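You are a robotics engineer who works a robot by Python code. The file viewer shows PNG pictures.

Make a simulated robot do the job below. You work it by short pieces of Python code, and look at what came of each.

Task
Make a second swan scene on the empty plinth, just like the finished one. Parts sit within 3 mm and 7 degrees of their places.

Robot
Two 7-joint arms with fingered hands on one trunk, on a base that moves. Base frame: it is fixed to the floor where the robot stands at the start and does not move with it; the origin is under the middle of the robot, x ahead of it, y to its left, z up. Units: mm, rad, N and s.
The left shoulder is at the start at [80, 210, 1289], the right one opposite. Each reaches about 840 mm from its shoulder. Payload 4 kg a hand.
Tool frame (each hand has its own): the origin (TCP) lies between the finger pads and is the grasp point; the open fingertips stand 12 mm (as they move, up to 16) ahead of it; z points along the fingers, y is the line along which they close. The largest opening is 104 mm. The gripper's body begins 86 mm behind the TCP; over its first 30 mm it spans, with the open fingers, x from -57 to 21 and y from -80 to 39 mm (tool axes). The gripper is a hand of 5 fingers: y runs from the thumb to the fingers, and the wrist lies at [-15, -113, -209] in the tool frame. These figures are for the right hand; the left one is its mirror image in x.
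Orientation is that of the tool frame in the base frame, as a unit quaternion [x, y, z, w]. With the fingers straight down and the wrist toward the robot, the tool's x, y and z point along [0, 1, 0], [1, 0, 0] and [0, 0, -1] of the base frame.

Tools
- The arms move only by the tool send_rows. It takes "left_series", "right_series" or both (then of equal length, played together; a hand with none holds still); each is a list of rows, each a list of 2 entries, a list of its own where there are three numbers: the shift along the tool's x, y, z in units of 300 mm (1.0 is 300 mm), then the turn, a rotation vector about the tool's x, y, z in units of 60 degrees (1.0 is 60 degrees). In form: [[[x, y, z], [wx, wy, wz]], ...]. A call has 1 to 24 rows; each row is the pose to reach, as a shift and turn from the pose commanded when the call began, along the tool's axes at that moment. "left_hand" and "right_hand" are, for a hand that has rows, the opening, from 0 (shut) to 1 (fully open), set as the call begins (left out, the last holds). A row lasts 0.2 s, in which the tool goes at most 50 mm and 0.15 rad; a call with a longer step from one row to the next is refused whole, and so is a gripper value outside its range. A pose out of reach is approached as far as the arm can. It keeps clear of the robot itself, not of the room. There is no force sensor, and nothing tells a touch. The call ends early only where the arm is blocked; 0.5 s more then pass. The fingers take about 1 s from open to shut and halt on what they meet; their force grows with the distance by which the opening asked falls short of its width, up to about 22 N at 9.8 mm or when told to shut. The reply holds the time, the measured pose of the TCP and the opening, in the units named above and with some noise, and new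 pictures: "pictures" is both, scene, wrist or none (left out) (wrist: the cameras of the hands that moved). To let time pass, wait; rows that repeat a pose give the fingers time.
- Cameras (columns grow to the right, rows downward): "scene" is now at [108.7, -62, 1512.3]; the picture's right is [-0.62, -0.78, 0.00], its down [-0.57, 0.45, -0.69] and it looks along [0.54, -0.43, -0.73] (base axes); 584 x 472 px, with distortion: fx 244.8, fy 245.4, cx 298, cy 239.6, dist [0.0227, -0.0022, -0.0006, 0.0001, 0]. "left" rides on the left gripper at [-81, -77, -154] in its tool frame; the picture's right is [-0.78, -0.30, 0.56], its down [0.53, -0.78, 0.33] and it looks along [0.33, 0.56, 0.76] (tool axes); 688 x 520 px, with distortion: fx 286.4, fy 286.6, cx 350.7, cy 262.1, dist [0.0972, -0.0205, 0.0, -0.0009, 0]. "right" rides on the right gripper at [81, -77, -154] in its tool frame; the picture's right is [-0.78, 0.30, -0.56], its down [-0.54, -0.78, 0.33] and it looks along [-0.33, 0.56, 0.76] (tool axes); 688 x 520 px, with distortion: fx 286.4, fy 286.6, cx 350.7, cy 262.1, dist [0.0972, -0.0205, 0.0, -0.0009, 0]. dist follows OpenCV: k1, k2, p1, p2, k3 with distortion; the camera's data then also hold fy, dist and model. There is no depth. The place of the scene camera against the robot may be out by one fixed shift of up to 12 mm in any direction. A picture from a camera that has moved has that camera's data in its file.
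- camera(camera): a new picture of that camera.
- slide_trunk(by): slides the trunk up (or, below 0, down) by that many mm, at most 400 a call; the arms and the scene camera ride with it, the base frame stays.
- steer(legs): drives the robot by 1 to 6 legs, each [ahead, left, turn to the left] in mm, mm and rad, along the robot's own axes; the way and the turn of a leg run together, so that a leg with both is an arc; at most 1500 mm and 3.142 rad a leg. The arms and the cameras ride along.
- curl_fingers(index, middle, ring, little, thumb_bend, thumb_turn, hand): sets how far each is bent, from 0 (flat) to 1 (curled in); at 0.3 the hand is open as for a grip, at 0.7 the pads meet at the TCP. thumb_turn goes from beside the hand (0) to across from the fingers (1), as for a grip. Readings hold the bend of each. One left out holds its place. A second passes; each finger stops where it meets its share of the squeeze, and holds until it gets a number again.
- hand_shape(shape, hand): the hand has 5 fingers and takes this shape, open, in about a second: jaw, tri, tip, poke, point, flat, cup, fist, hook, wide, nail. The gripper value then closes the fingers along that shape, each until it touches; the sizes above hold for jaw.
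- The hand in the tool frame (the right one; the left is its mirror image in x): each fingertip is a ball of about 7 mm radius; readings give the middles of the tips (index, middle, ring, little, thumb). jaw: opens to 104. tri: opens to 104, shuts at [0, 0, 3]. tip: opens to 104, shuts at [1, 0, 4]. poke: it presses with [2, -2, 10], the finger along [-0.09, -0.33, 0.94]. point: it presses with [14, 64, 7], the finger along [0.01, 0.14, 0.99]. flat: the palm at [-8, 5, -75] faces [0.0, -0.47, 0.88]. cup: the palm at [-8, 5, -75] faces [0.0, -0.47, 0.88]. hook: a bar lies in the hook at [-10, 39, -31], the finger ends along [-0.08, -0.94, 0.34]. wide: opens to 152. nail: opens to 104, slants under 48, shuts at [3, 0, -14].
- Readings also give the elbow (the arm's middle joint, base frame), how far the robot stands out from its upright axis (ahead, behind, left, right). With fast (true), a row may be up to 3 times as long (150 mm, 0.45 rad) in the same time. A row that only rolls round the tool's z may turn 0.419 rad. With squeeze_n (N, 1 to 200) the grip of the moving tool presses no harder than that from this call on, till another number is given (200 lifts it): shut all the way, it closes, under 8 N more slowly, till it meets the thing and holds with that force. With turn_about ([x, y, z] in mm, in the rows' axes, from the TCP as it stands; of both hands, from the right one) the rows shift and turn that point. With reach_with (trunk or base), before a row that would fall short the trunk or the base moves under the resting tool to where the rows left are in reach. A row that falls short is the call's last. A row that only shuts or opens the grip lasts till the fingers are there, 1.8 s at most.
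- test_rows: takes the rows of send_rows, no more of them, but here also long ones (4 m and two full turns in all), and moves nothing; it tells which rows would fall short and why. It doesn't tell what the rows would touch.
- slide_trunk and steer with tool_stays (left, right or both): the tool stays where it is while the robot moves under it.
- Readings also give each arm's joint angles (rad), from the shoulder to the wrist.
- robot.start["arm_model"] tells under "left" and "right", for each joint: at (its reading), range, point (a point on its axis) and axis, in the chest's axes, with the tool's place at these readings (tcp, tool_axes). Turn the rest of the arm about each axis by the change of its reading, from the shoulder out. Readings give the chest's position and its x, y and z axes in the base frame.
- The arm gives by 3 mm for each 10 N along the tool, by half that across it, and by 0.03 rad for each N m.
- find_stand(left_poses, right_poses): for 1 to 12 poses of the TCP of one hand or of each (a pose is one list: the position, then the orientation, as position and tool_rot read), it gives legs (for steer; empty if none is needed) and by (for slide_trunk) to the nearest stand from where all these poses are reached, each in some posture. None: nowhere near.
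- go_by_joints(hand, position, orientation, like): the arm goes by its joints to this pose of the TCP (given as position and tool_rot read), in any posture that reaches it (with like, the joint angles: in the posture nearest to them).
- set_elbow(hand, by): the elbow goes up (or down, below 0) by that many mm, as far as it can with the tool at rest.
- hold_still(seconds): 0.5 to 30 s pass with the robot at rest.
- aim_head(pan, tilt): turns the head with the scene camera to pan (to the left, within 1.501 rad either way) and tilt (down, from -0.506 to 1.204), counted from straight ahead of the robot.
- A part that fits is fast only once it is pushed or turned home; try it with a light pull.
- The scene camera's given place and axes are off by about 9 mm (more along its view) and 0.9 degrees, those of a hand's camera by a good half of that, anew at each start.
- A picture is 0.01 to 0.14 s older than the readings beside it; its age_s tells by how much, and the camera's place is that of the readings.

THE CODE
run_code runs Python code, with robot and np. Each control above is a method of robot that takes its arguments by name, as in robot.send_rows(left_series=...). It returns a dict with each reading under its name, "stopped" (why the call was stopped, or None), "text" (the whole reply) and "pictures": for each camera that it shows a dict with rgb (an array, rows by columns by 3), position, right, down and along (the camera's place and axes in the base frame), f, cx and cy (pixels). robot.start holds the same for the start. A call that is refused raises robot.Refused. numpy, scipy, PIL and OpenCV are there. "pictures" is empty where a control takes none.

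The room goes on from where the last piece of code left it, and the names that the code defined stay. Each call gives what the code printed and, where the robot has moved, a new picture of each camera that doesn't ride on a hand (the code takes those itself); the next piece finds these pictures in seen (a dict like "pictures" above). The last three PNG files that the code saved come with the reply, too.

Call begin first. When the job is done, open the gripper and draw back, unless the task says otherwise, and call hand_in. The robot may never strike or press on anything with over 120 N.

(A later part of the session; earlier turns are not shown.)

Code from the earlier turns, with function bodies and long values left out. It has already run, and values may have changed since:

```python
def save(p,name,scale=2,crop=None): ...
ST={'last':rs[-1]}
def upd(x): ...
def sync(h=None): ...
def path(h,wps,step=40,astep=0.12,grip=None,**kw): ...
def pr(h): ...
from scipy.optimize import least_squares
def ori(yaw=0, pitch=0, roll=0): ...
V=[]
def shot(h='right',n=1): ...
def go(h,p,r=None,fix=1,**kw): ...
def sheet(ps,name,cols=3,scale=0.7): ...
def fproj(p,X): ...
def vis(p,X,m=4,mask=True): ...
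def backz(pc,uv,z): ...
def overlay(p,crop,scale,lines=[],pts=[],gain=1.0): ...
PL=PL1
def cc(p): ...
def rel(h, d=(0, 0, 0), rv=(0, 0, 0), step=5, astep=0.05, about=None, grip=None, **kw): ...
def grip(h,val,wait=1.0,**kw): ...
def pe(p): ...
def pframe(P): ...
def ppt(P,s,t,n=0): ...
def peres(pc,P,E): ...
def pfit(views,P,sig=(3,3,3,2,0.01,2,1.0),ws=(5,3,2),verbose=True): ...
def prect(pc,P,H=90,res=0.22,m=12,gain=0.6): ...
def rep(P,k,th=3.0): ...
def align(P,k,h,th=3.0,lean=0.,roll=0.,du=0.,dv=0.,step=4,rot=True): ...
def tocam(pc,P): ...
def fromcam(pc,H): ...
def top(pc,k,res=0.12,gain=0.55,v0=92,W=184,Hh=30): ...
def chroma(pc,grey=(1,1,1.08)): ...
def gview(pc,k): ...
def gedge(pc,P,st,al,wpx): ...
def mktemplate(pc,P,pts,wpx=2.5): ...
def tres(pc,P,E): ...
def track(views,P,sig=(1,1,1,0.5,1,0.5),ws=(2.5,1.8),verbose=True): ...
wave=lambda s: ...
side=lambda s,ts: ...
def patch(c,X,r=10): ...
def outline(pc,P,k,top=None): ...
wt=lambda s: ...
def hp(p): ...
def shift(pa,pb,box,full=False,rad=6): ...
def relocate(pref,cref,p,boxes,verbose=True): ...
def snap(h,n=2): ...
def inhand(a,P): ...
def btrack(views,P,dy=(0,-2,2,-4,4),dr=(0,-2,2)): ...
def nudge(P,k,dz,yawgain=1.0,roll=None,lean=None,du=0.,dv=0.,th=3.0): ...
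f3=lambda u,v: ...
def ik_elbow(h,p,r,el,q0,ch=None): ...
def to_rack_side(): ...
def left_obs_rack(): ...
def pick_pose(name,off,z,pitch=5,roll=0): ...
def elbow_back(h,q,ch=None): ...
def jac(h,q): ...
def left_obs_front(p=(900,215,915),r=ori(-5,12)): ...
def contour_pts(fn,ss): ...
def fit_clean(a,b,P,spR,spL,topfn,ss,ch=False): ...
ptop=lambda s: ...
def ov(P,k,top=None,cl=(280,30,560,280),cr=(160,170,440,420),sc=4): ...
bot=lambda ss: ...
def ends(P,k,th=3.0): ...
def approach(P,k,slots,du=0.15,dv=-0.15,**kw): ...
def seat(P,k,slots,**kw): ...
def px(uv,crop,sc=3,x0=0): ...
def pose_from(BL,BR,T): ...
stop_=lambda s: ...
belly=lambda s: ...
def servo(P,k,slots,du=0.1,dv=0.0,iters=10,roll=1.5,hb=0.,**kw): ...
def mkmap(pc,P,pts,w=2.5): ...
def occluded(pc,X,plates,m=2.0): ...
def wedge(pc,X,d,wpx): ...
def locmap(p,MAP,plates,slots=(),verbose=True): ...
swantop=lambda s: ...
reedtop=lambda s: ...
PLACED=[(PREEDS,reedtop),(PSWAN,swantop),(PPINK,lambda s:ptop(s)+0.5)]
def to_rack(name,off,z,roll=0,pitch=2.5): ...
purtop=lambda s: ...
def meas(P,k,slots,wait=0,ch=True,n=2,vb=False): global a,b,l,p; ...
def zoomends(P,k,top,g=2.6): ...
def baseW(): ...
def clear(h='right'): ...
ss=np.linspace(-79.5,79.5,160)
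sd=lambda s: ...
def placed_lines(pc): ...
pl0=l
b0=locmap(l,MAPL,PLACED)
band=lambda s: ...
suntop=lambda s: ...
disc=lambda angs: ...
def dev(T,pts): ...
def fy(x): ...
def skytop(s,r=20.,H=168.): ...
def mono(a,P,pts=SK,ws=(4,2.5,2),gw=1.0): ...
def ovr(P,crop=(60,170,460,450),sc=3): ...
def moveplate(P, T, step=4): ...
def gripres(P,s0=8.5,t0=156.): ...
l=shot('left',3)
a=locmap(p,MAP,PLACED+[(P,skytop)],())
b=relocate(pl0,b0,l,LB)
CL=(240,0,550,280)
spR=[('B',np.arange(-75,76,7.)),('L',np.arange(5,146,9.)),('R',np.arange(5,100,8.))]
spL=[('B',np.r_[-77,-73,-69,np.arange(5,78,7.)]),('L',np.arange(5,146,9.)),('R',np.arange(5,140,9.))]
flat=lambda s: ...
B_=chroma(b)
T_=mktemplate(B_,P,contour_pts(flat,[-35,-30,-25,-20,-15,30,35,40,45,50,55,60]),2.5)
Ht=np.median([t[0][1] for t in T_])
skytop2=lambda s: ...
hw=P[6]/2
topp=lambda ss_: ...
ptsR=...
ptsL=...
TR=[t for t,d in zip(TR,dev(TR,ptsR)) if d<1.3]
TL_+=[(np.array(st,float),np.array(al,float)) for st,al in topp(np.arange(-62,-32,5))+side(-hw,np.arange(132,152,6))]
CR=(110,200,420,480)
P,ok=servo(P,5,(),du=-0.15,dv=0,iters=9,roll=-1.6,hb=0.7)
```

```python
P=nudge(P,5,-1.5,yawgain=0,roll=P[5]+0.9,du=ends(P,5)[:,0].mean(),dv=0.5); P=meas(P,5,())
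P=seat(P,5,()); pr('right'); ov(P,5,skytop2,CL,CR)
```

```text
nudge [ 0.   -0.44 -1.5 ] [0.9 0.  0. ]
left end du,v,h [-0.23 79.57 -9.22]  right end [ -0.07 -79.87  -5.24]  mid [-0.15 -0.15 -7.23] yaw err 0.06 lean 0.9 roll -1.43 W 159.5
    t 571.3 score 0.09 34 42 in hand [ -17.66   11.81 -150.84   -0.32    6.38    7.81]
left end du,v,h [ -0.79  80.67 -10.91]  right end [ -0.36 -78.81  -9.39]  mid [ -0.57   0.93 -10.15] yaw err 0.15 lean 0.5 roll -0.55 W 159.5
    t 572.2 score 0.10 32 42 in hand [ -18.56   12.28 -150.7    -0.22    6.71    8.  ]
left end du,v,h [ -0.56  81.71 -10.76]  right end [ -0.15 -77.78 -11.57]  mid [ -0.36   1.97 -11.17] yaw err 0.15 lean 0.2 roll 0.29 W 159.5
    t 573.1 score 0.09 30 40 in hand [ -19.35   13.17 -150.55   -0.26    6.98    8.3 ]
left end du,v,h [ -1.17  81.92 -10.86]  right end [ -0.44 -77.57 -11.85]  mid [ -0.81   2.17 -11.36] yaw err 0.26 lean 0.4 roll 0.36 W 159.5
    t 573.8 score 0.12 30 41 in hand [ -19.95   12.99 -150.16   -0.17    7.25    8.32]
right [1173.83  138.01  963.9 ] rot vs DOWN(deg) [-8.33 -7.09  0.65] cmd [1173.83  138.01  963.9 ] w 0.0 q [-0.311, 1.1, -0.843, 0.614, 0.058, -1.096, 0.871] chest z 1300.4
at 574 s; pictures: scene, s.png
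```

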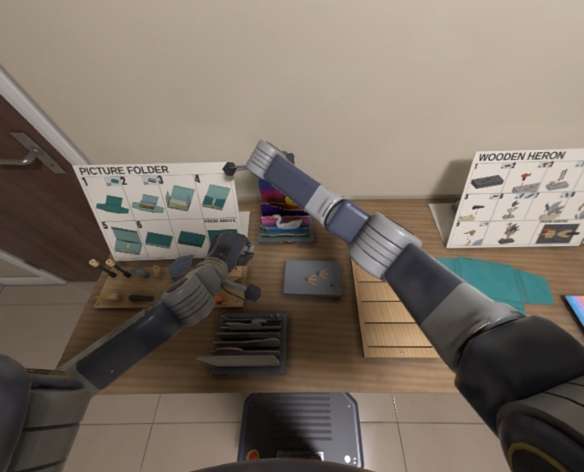

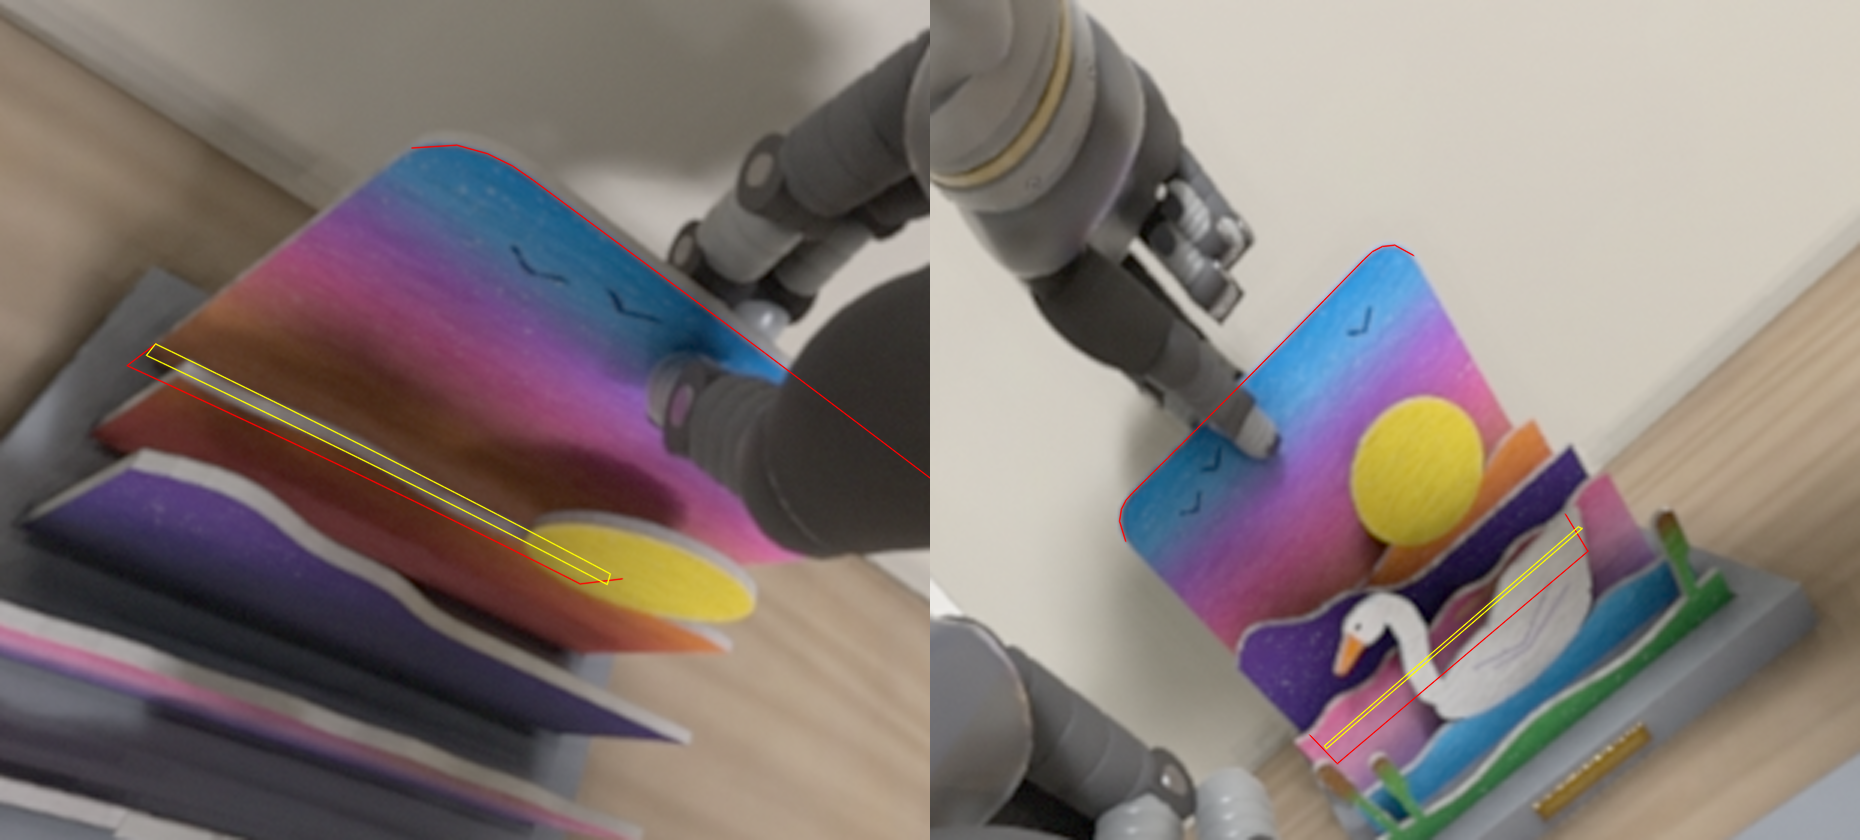

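```python
x=rel('right',(0,0,4.5),step=1.5); P[2]+=2.5; P=meas(P,5,())
for i in range(3):
    e=ends(P,5)
    if abs(e[:,1].mean())<0.4: break
    P=nudge(P,5,0,yawgain=0,roll=0,du=e[:,0].mean(),dv=0); P=meas(P,5,())
pr('right')
```

```text
left end du,v,h [ -0.26  81.6  -10.84]  right end [ -0.01 -77.89 -11.46]  mid [ -0.13   1.86 -11.15] yaw err 0.09 lean -0.1 roll 0.22 W 159.5
    t 574.5 score 0.09 32 41 in hand [ -18.34   13.06 -150.71   -0.31    6.58    8.27]
  nudge [ 0.01 -1.86  0.  ] [-0.22  0.    0.  ]
left end du,v,h [ -0.6   80.21 -10.73]  right end [ -0.46 -79.28 -11.21]  mid [ -0.53   0.46 -10.97] yaw err 0.05 lean 0.1 roll 0.17 W 159.5
    t 574.9 score 0.12 31 41 in hand [ -18.61   12.92 -150.96   -0.31    6.71    8.18]
  nudge [ 0.   -0.46  0.  ] [-0.17  0.    0.  ]
left end du,v,h [ -0.86  80.29 -10.46]  right end [ -0.6  -79.2  -10.97]  mid [ -0.73   0.54 -10.72] yaw err 0.09 lean 0.2 roll 0.18 W 159.5
    t 575.2 score 0.11 31 41 in hand [ -18.98   13.1  -150.72   -0.28    6.81    8.24]
  nudge [ 0.   -0.54  0.  ] [-0.18  0.    0.  ]
left end du,v,h [ -1.62  80.01 -10.6 ]  right end [ -0.81 -79.48 -10.65]  mid [ -1.22   0.26 -10.62] yaw err 0.29 lean 0.1 roll 0.02 W 159.5
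    t 575.7 score 0.12 31 41 in hand [ -18.75   13.82 -150.89   -0.15    6.77    8.49]
right [1172.83  136.45  965.1 ] rot vs DOWN(deg) [-8.9  -6.7   0.65] cmd [1172.83  136.45  965.1 ] w 0.0 q [-0.309, 1.1, -0.845, 0.627, 0.058, -1.112, 0.866] chest z 1299.2
at 576 s; pictures: scene
```

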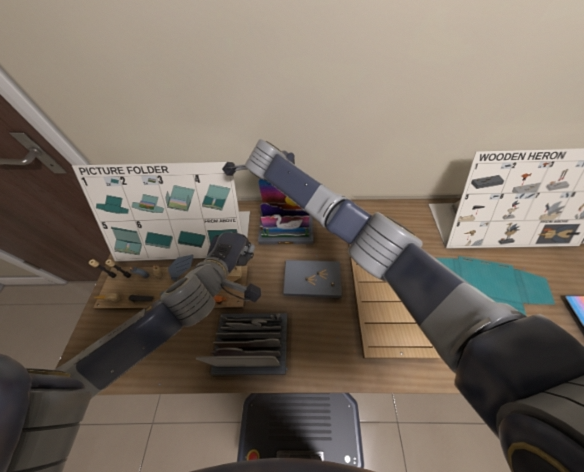

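```python
x=rel('right',(0,0,-1.0),step=1); P=meas(P,5,())
x=grip('right',0.12,3); print(x['stopped']); pr('right')
x=rel('right',(0,0,14),step=3.5); print(x['stopped'])
if not x['stopped']:
    x=rel('right',(0,0,36),step=9); print(x['stopped'])
P=meas(P,5,(),wait=1.0,vb=True); pr('right'); ov(P,5,skytop2,CL,CR)
```

```text
left end du,v,h [ -1.5   80.1  -10.72]  right end [ -0.86 -79.39 -11.69]  mid [ -1.18   0.36 -11.2 ] yaw err 0.23 lean 0.2 roll 0.35 W 159.5
    t 576.2 score 0.13 31 41 in hand [ -18.98   14.91 -150.5    -0.24    6.83    8.9 ]
width 11.2 [[8.6, 13.1, 4.9], [-7.5, 13.6, 4.3], [-24.9, -7.5, -55.5], [-36.2, -8.1, -62.2], [0.2, -13.9, 2.9]]
None
right [1173.02  135.66  963.9 ] rot vs DOWN(deg) [-8.9  -6.7   0.65] cmd [1173.15  135.61  964.4 ] w 11.2 q [-0.307, 1.098, -0.845, 0.625, 0.056, -1.11, 0.864] chest z 1299.2
None
None
locmap 150 0 med px 0.13 [-0.01 -0.38  0.66] [-0.06 -0.11 -0.07]
reloc 11 [-0.15  0.37 -0.26] [ 0.   -0.06  0.  ] 0.88
left end du,v,h [ -0.65  79.84 -10.8 ]  right end [ -0.23 -79.65 -11.33]  mid [ -0.44   0.1  -11.06] yaw err 0.15 lean -1.1 roll 0.19 W 159.5
    t 584.1 score 0.08 33 41 in hand [ -22.31   22.43 -199.25   -0.33    5.43    8.86]
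right [1171.66  136.42 1012.9 ] rot vs DOWN(deg) [-8.9  -6.7   0.65] cmd [1171.67  136.11 1013.2 ] w 11.2 q [-0.274, 1.157, -0.855, 0.724, 0.112, -1.23, 0.819] chest z 1298.9
at 584 s; pictures: scene, s.png
```

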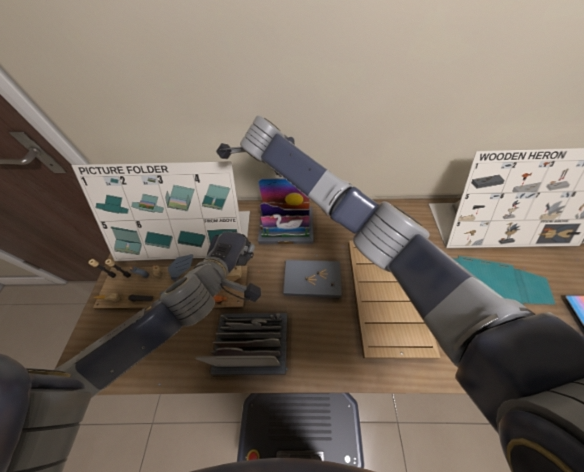

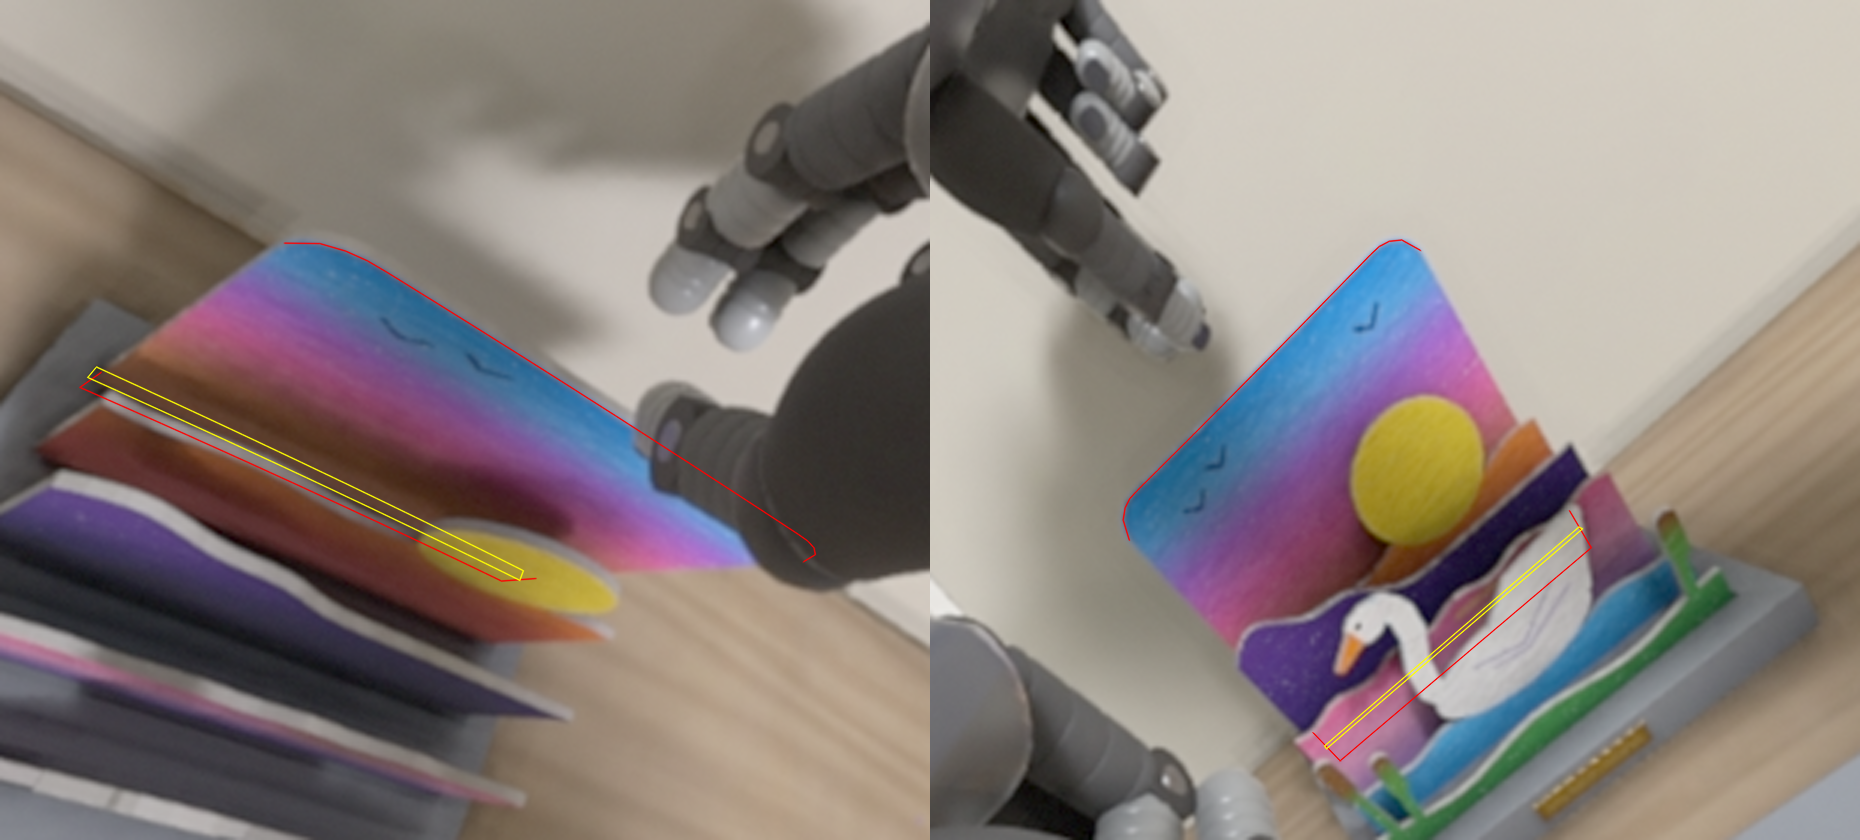

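```python
PSKY=P.copy(); TSKY=(TR,TL_)
sync('right'); path('right',[((1165,136,1045),None)],step=12)
for i in range(2):
    upd(robot.hold_still(seconds=15)); P=meas(P,5,())
PSKY=P.copy(); ALL=PLACED+[(PSKY,skytop2)]
print([np.round([q[0]+1.5-PL[0]-k*PL[4],q[1]-PL[1],q[2]-PL[2],q[3],q[4],q[5]],2).tolist() for k,(q,_) in enumerate(ALL)])
sheet([overlay(pl0,np.array((270,60,570,340)),3,[],gain=1.5),overlay(l,np.array((270,60,570,340)),3,placed_lines(b),gain=1.5)],'s.png',2,1)
print(PL, [ (nm,shift(pl0,l,tuple(np.r_[uv-8,uv+8].astype(int)),True)) for nm,X in (('swan head',(1083,178,900)),('reed R',(1061,55,868)),('reed L',(1061,202,868)),('reed base',(1061,52,828)),('plinth',(1042,106,812))) for uv in [fproj(b0,np.array(X,float)).ravel()]])
```

```text
left end du,v,h [ -0.48  79.96 -10.79]  right end [ -0.23 -79.52 -11.43]  mid [ -0.36   0.22 -11.11] yaw err 0.09 lean -1.1 roll 0.23 W 159.5
    t 600.0 score 0.07 33 40 in hand [ -19.45   27.06 -231.69   -0.41    5.36    8.85]
left end du,v,h [ -0.42  79.83 -10.8 ]  right end [ -0.27 -79.66 -11.3 ]  mid [ -0.34   0.09 -11.05] yaw err 0.06 lean -1.1 roll 0.18 W 159.5
    t 615.0 score 0.07 33 41 in hand [ -19.41   26.93 -231.6    -0.43    5.33    8.79]
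[[0.13, 0.69, -13.06, 0.05, 0.07, -0.27], [-0.01, -0.21, -11.96, 0.48, 0.17, -0.01], [0.82, 1.13, -11.98, 0.09, -0.68, 0.04], [-0.42, 0.07, -11.45, 0.39, 0.23, 0.13], [-0.54, 0.78, -11.41, 0.34, 0.31, 0.13], [-0.35, 0.63, -11.08, 0.35, -1.08, 0.18]]
[1062.45  127.71  822.36    0.01   21.98  161.38] [('swan head', (array([ 0.28, -0.21]), 0.9963282265424526)), ('reed R', (array([-0.06, -0.32]), 0.6557924889409038)), ('reed L', (array([ 0.35, -0.24]), 0.9764932562435767)), ('reed base', (array([ 0.45, -0.21]), 0.9902510826327292)), ('plinth', (array([ 0.39, -0.21]), 0.9771452381067298))]
at 615 s; pictures: scene, s.png
```

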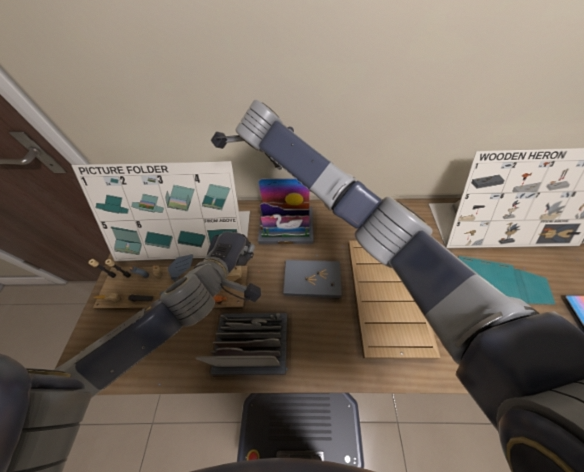

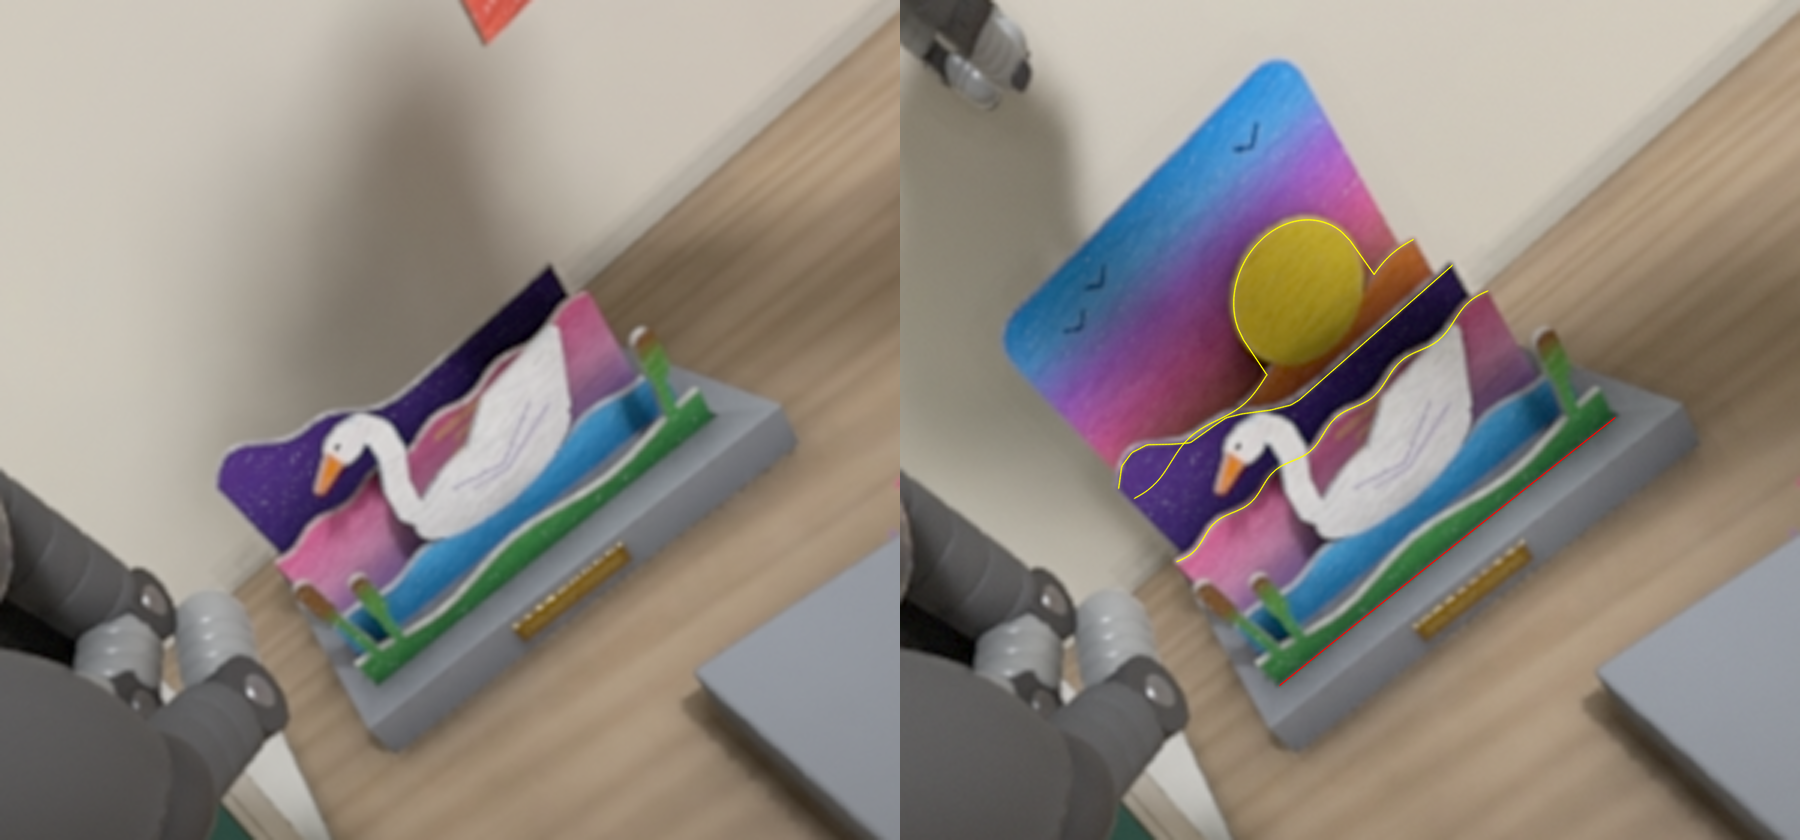

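```python
Cm=np.array([[680,120,822],[680,295,822],[800,120,822],[800,295,822],[690,130,977],[690,285,977]],float)
good=[]
for i,q in enumerate(V):
    try: pc=cc(q)
    except Exception as e: continue
    d=(Cm-pc['position'])@pc['along']
    if d.min()<30: continue
    uv=fproj(pc,Cm); n=((uv[:,0]>0)&(uv[:,0]<688)&(uv[:,1]>0)&(uv[:,1]<520)).sum()
    if n>=5: good.append(i); print(i,q['hand'],pc['position'].round(),n,d.mean().round())
if good: sheet([V[i] for i in good[:9]],'s.png',3,0.9)
```

```text
at 615 s; pictures: none, as the robot has not moved
```

```python
sync('right'); path('right',[((1140,90,1075),None),((1060,-60,1080),ori(0,8,0))],step=25)
x=upd(robot.slide_trunk(by=90)); print(x['stopped']); sync('left'); sync('right')
go('left',(935,225,1085),step=20,fix=0); pr('left'); pr('right'); print(clear('left'),clear())
x=upd(robot.steer(legs=[[-380,0,0]])); print(x['stopped'],baseW()); sync('left'); sync('right'); pr('left'); pr('right')
l=shot('left',3); save(overlay(l,np.array((0,0,688,520)),2,[],gain=1.4),'s.png',1)
```

```text
None
left [ 935.48  226.83 1084.1 ] rot vs DOWN(deg) [ -1.97 -21.87 -10.01] cmd [ 935.  225. 1085.] w 95.9 q [1.484, 0.761, -2.094, 2.185, -0.087, -0.942, 0.888] chest z 1390.4
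right [1061.44  -61.42 1167.8 ] rot vs DOWN(deg) [ 0.09 -8.4   0.04] cmd [1061.26  -60.96 1167.4 ] w 11.2 q [0.443, 0.766, -0.81, 1.763, 0.232, -1.546, 0.511] chest z 1390.4
(93.9, array([ 573.,  507., 1180.])) (276.7, array([ 742., -226., 1165.]))
None [104.84  83.67]
left [ 555.01  223.85 1081.3 ] rot vs DOWN(deg) [ -2.09 -21.66 -10.11] cmd [ 555.01  223.85 1081.3 ] w 95.9 q [1.482, 0.757, -2.094, 2.182, -0.091, -0.941, 0.888] chest z 1390.2
right [ 680.04  -61.45 1166.4 ] rot vs DOWN(deg) [ 0.12 -8.14 -0.11] cmd [ 680.04  -61.45 1166.4 ] w 11.2 q [0.442, 0.768, -0.81, 1.758, 0.232, -1.545, 0.51] chest z 1390.2
at 624 s; pictures: scene, s.png
```

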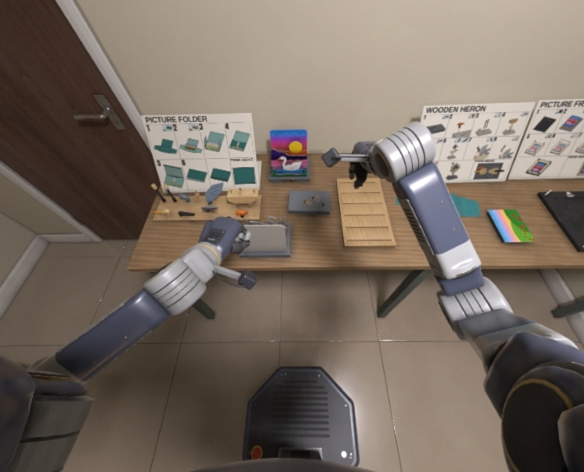

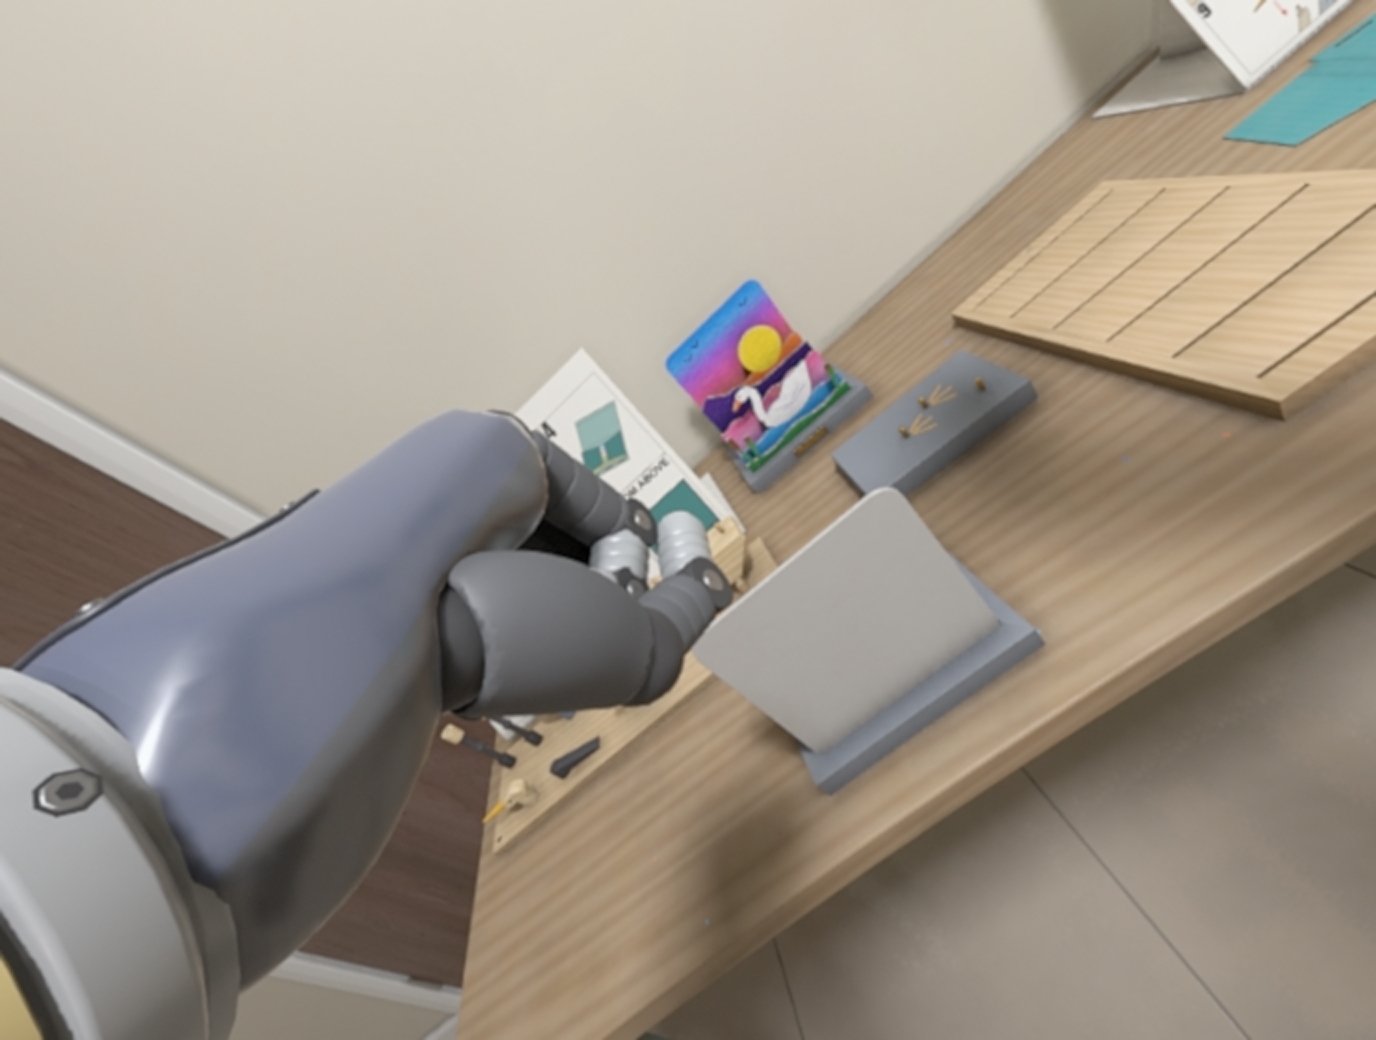

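```python
lm1=l
x=upd(robot.slide_trunk(by=-170)); print(x['stopped']); sync('left'); sync('right'); pr('left'); pr('right')
lm2=shot('left',4); m1,m2=cc(lm1),cc(lm2)
save(overlay(lm2,np.array((300,100,620,400)),4,[],gain=1.2),'s.png',1)
print(backz(m1,np.array([[816/2,751/2],[1001/2,623/2]]),822.4))
```

```text
None
left [551.03 226.38 914.2 ] rot vs DOWN(deg) [ -2.13 -21.91 -10.11] cmd [551.03 226.38 914.2 ] w 95.9 q [1.489, 0.757, -2.103, 2.178, -0.098, -0.934, 0.892] chest z 1223.0
right [676.31 -61.5  998.1 ] rot vs DOWN(deg) [ 0.09 -8.4  -0.05] cmd [676.31 -61.5  998.1 ] w 11.2 q [0.442, 0.763, -0.812, 1.761, 0.229, -1.541, 0.51] chest z 1223.0
[[677.28 289.76 822.4 ]
 [674.14 128.53 822.4 ]]
at 627 s; pictures: scene, s.png
```

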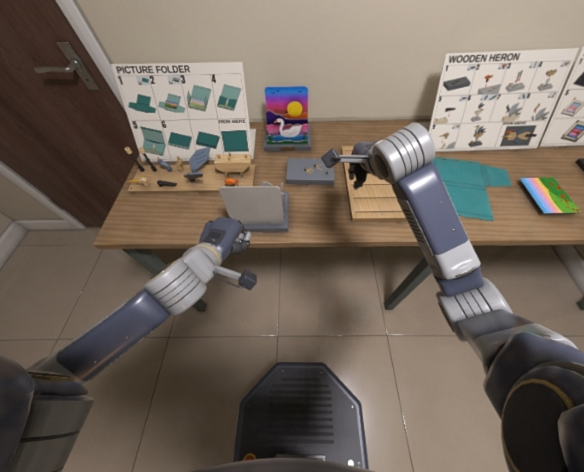

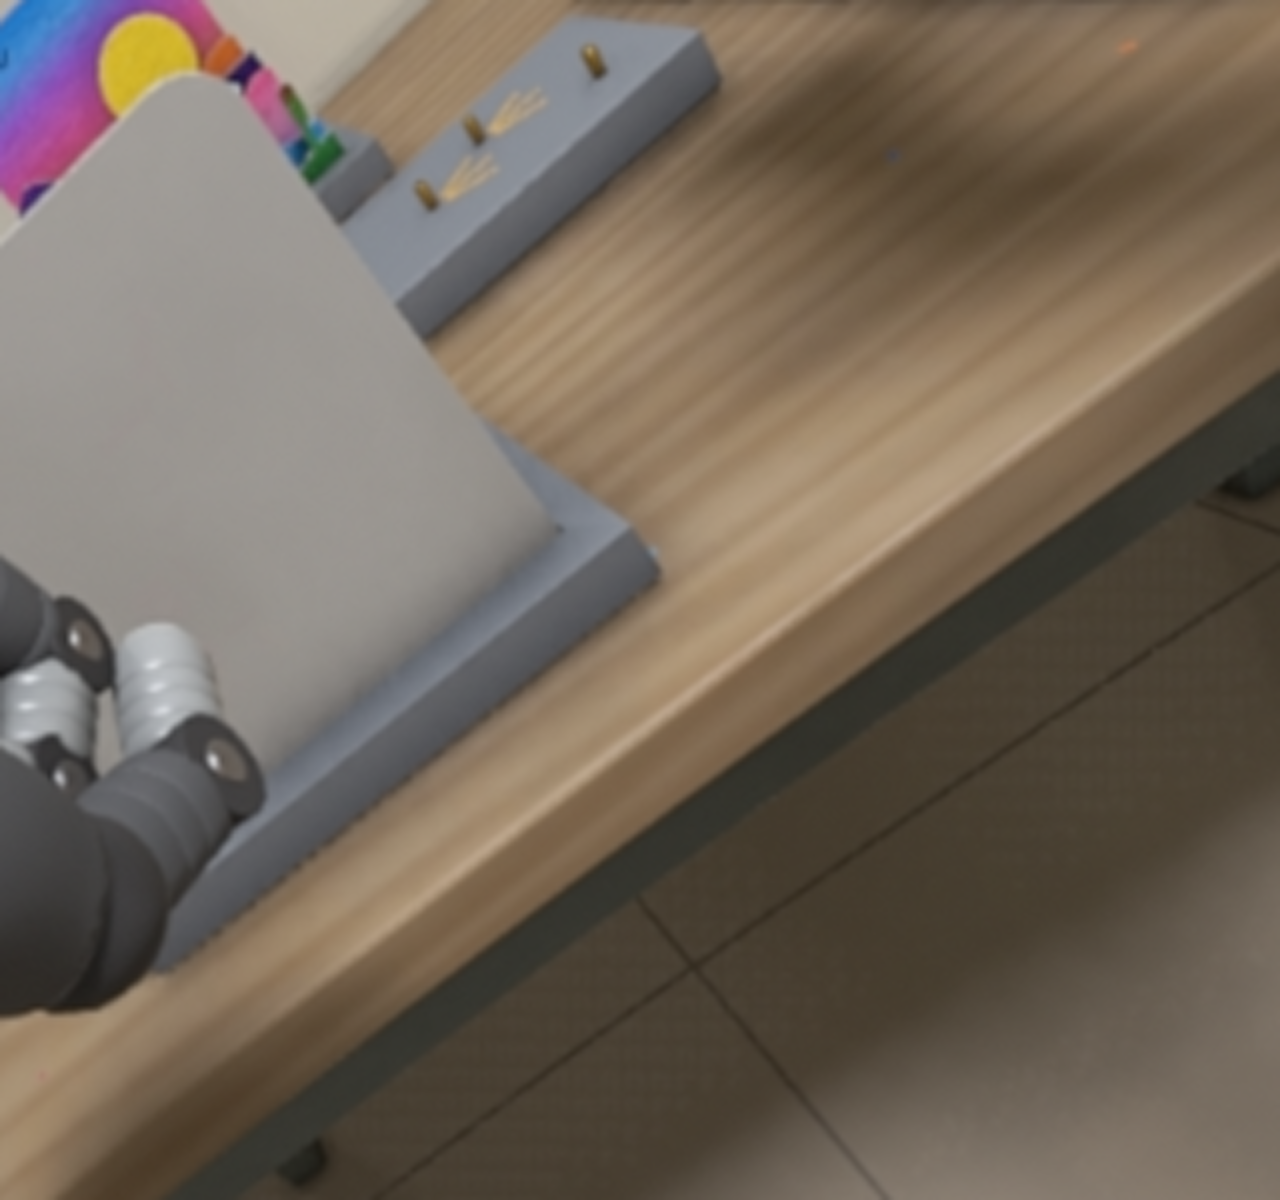

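```python
Pm=np.array([675.7,209.1,822.4,-1.1,0,0,160.]); Hm=157.
def mpts(Pm,Hm):
    O,M=pframe(Pm); f=lambda s,t,n:O+M@np.array([n,s,t]); es,et=M[:,1],M[:,2]; out=[]
    for pc,sb,sl,sr,stp in ((m1,np.arange(-70,72,10),np.arange(10,110,10),np.arange(40,135,10),np.arange(-55,30,10)),(m2,np.arange(-70,30,10),np.arange(85,135,10),np.arange(25,135,10),np.arange(-55,60,10))):
        out+=[(pc,'b',f(s,0,0),es) for s in sb]+[(pc,'l',f(80,t,0),et) for t in sl]+[(pc,'r',f(-80,t,0),et) for t in sr]+[(pc,'t',f(s,Hm,3),es) for s in stp]
    return out
xx=np.r_[Pm[:6],Hm]
for w in (4,2.5,2):
    L_=mpts(np.r_[xx[:6],160],xx[6]); UV=[wedge(pc,X,d,w) if vis(pc,X,m=8,mask=False) else None for pc,_,X,d in L_]
    def f(x):
        o=[]
        for (pc,kd,X,d),uv in zip(mpts(np.r_[x[:6],160],x[6]),UV):
            if uv is None: continue
            u0=fproj(pc,X); ta=fproj(pc,X+d)-u0; ta/=np.linalg.norm(ta); e=uv-u0; o.append((ta[0]*e[1]-ta[1]*e[0])/0.2)
        return np.r_[o,x[4]/0.5,x[5]/0.3]
    s=least_squares(f,xx,loss='soft_l1'); xx=s.x
print(xx,len(s.fun),np.abs(s.fun*0.2).mean().round(2),np.sqrt(np.diag(np.linalg.inv(s.jac.T@s.jac))))
print('top z model',xx[2]+xx[6],' mine',PSKY[2]+168.8,'above plinth',PSKY[2]+168.8-PL[2])
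Pm=np.r_[xx[:6],160]; tt=lambda s:skytop(s,15,xx[6])
sheet([overlay(q,np.array(c_),3,[(fproj(pc,ppt(Pm,np.r_[80,ss[::-1],-80,80],np.r_[0,tt(ss[::-1]),0,0])),(255,255,0))],gain=1.2) for q,pc,c_ in ((lm1,m1,(300,200,560,420)),(lm2,m2,(220,100,480,320)))],'s.png',2,1)
```

```text
[670.72 208.85 829.56  -1.36   1.31  -0.31 151.  ] 77 0.55 [0.4  0.19 0.46 0.22 0.23 0.12 0.51]
top z model 980.5563970910597  mine 980.0770115745956 above plinth 157.71857206865104
at 627 s; pictures: s.png
```

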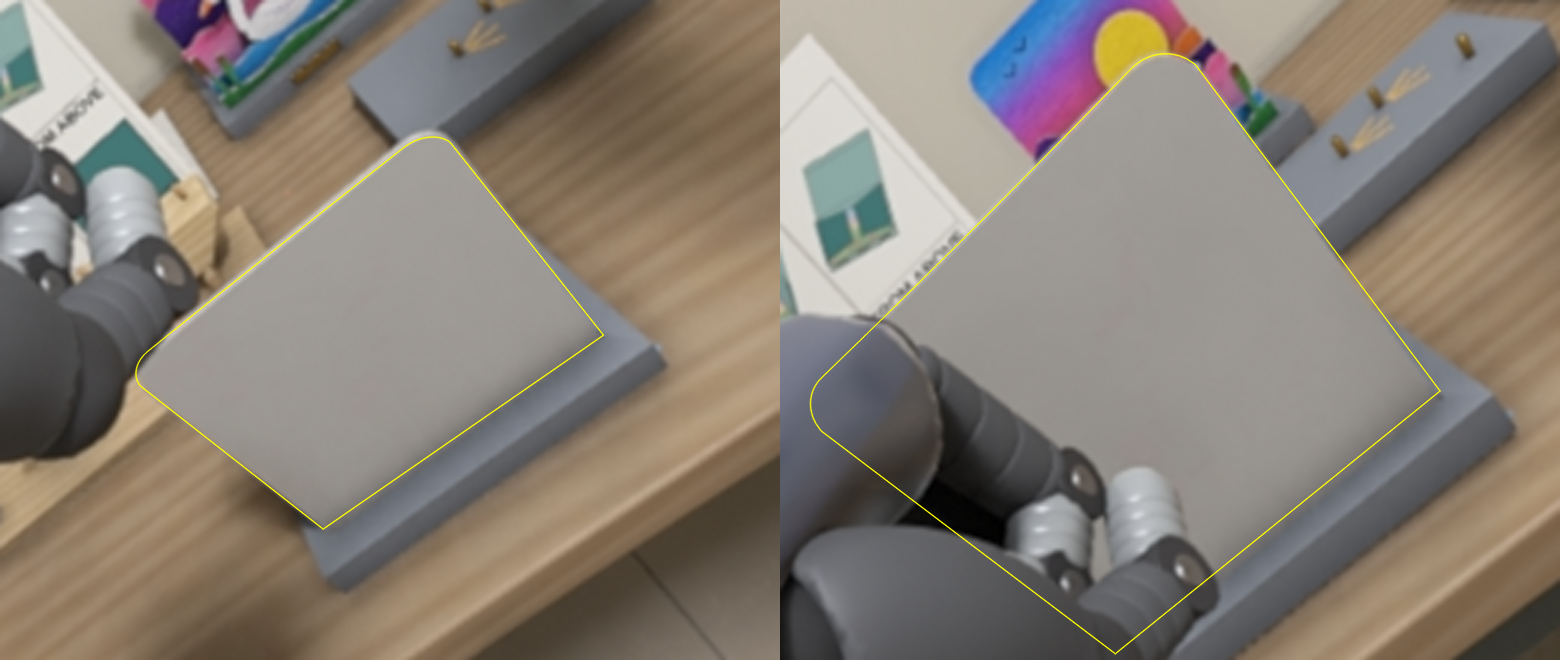

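```python
def ratio(pc):
    q=dict(pc); a_=np.asarray(pc['rgb'],np.float32); r_=(a_[...,2]-a_[...,0])/(a_.sum(2)+1)*900; q['rgb']=np.dstack([r_]*3); return q
RB={id(m1):ratio(m1),id(m2):ratio(m2)}
xx=np.array([675.7,209.1,822.4,-1.1,0,0,157.5])
for w in (3.5,2.5,2):
    L_=mpts(np.r_[xx[:6],160],xx[6]); UV=[wedge(RB[id(pc)] if kd=='b' else pc,X,d,w) if vis(pc,X,m=8,mask=False) and not(pc is m2 and kd=='l') else None for pc,kd,X,d in L_]
    s=least_squares(f,xx,loss='cauchy'); xx=s.x
print(xx,len(s.fun),np.median(np.abs(s.fun*0.2)).round(2)); print('model: top z',xx[2]+xx[6],'height',xx[6],'| mine',PSKY[2]+168.8,PSKY[2]+168.8-PL[2])
Pm=np.r_[xx[:6],160]
sheet([overlay(q,np.array(c_),3,[(fproj(pc,ppt(Pm,np.r_[80,ss[::-1],-80,80],np.r_[0,tt(ss[::-1]),0,0])),(255,255,0))],gain=1.2) for q,pc,c_ in ((lm1,m1,(300,200,560,420)),(lm2,m2,(220,100,480,320)))],'s3.png',2,1)
```

```text
[672.54 208.66 823.38   0.16   1.    -0.1  155.88] 76 0.12
model: top z 979.263249718362 height 155.88437549782233 | mine 980.0770115745956 157.71857206865104
at 627 s; pictures: s3.png
```

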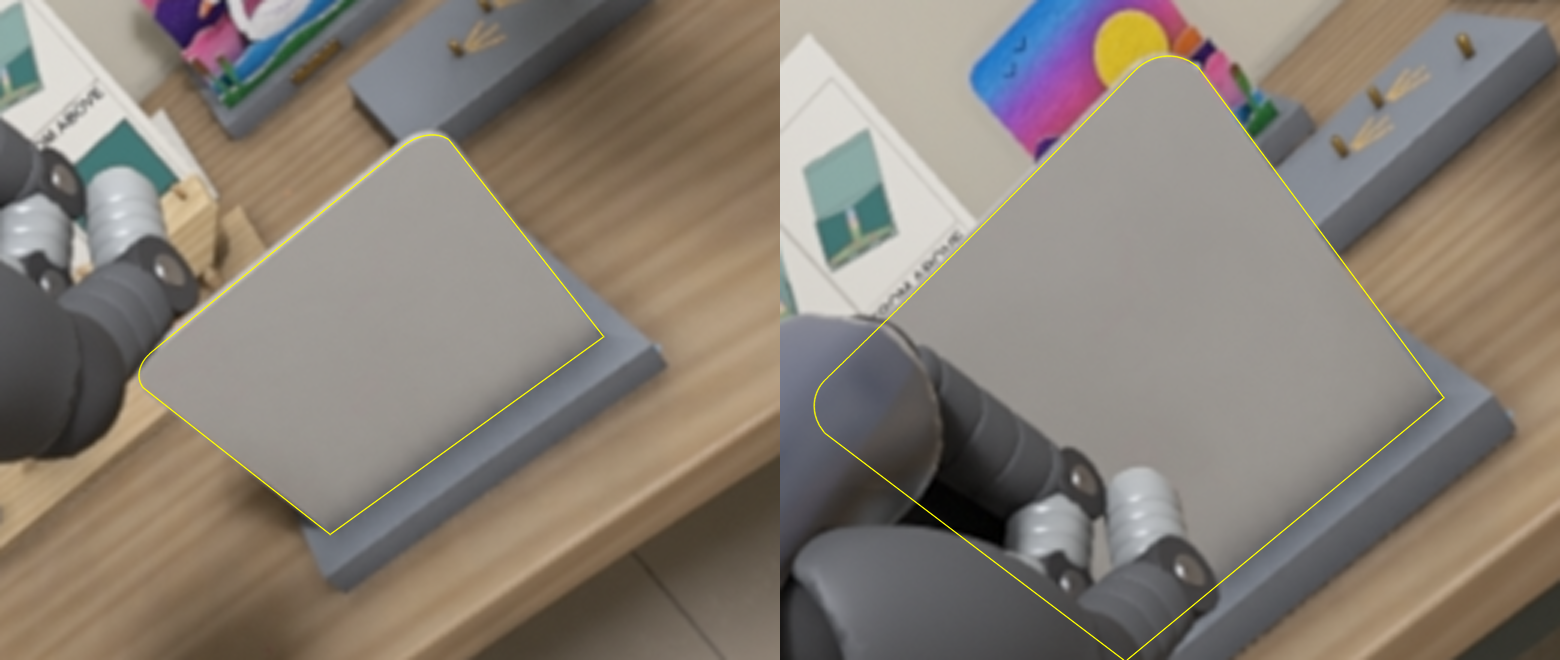

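```python
x=upd(robot.slide_trunk(by=170)); print(x['stopped']); sync('left'); sync('right')
for h_ in ('left','right'): x=upd(robot.hand_shape(shape='jaw',hand=h_)); print(x['stopped'])
x=upd(robot.send_rows(left_series=[[[0,0,0],[0,0,0]]],right_series=[[[0,0,0],[0,0,0]]],left_hand=1.0,right_hand=1.0)); print(x['stopped'])
x=upd(robot.steer(legs=[[-100,0,0]])); print(x['stopped'],baseW()); sync('left'); sync('right'); pr('left'); pr('right')
l=shot('left',3); bb=cc(l); uv=fproj(bb,np.array([1120,128,880.])).ravel().astype(int)
save(overlay(l,np.array((uv[0]-70,uv[1]-65,uv[0]+70,uv[1]+65)),7,[],gain=1.3),'s.png',1)
sc_=robot.camera(camera='scene')['pictures']['scene']; save(overlay(sc_,np.array((110,60,584,300)),3.2,[],gain=1.2),'s2.png',1)
```

```text
None
None
None
None
None [ 4.17 80.24]
left [ 449.52  226.48 1083.3 ] rot vs DOWN(deg) [ -2.13 -21.92 -10.37] cmd [ 449.52  226.48 1083.3 ] w 97.4 q [1.484, 0.756, -2.094, 2.18, -0.091, -0.941, 0.887] chest z 1389.5
right [ 574.23  -60.76 1167.4 ] rot vs DOWN(deg) [ 0.12 -8.56 -0.21] cmd [ 574.23  -60.76 1167.4 ] w 96.7 q [0.443, 0.766, -0.812, 1.758, 0.232, -1.543, 0.511] chest z 1389.5
at 635 s; pictures: scene, s.png, s2.png
```

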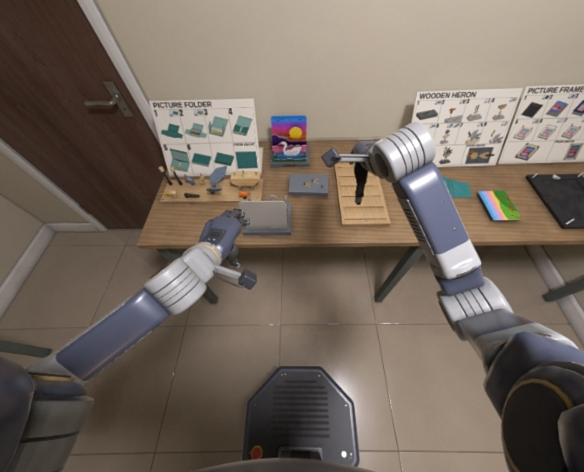

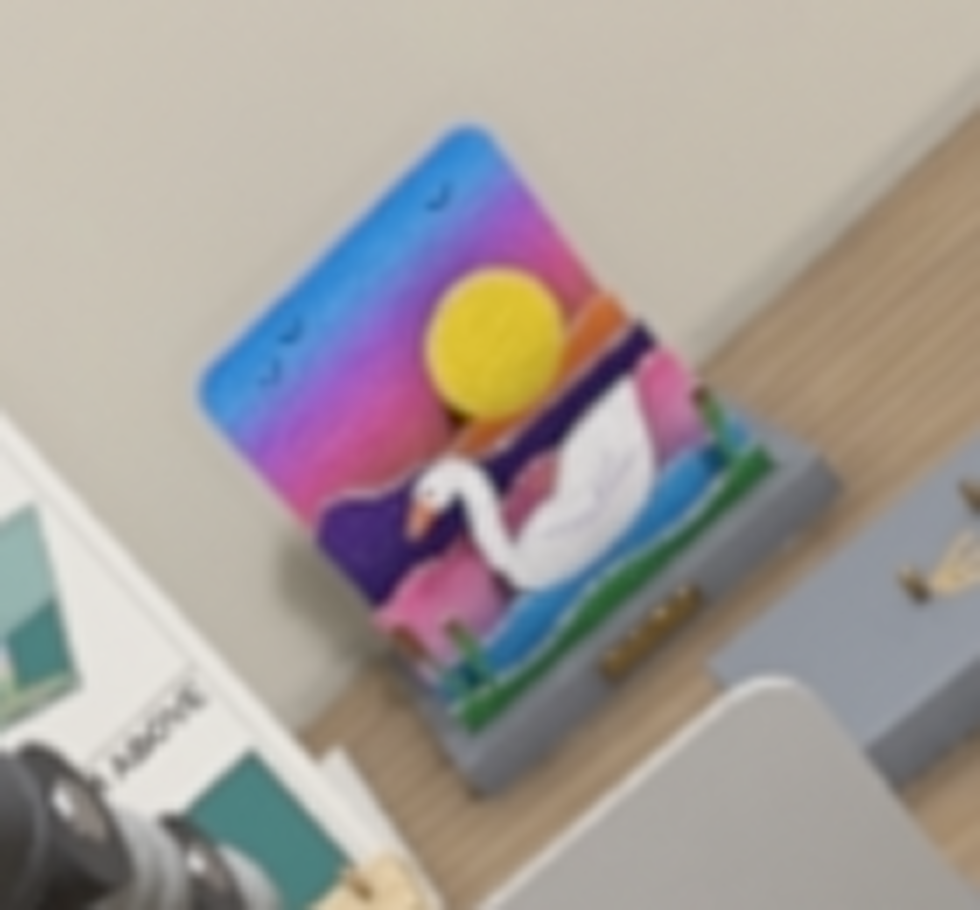

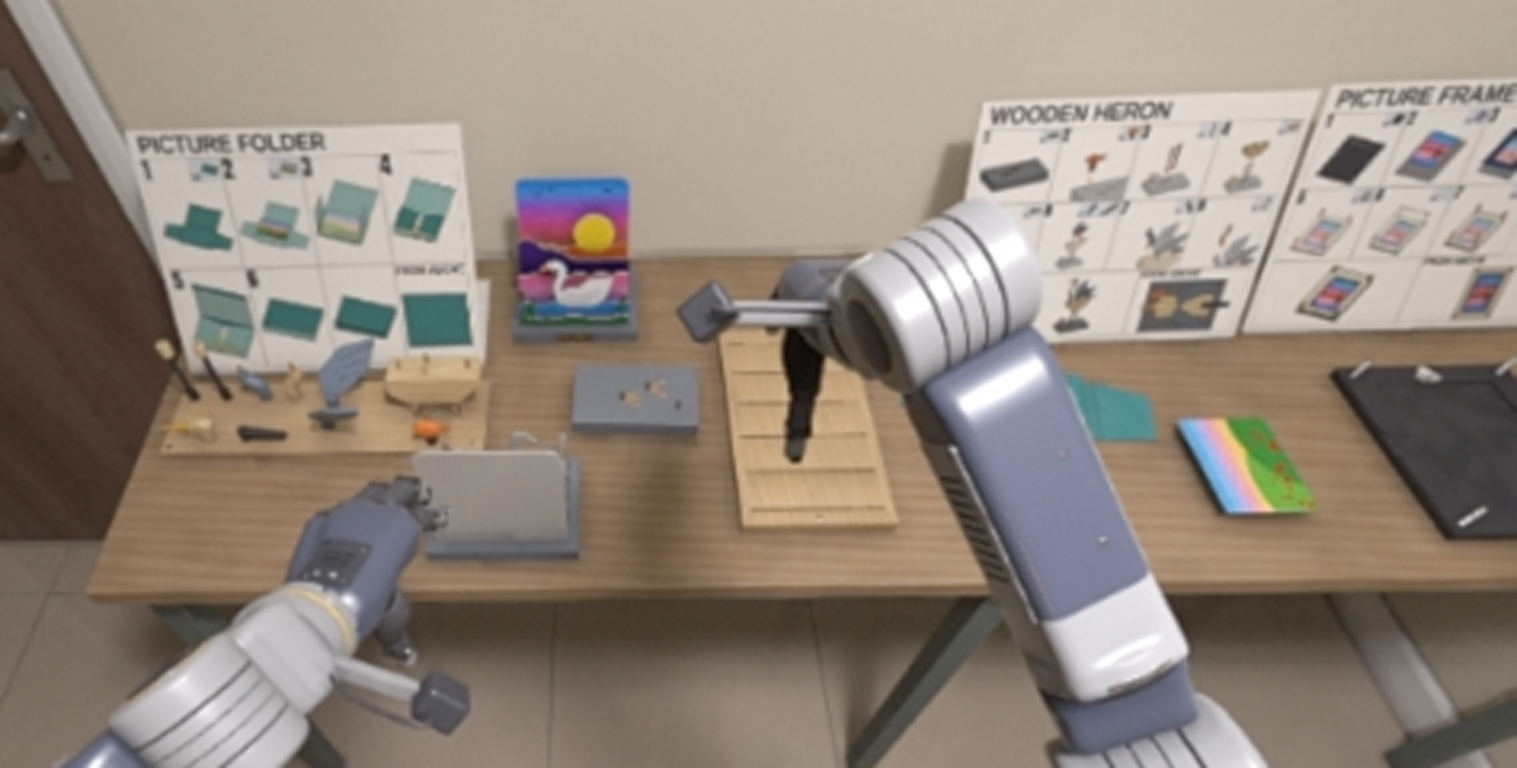

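Request:
hand_in()

```text
Handed in.
```

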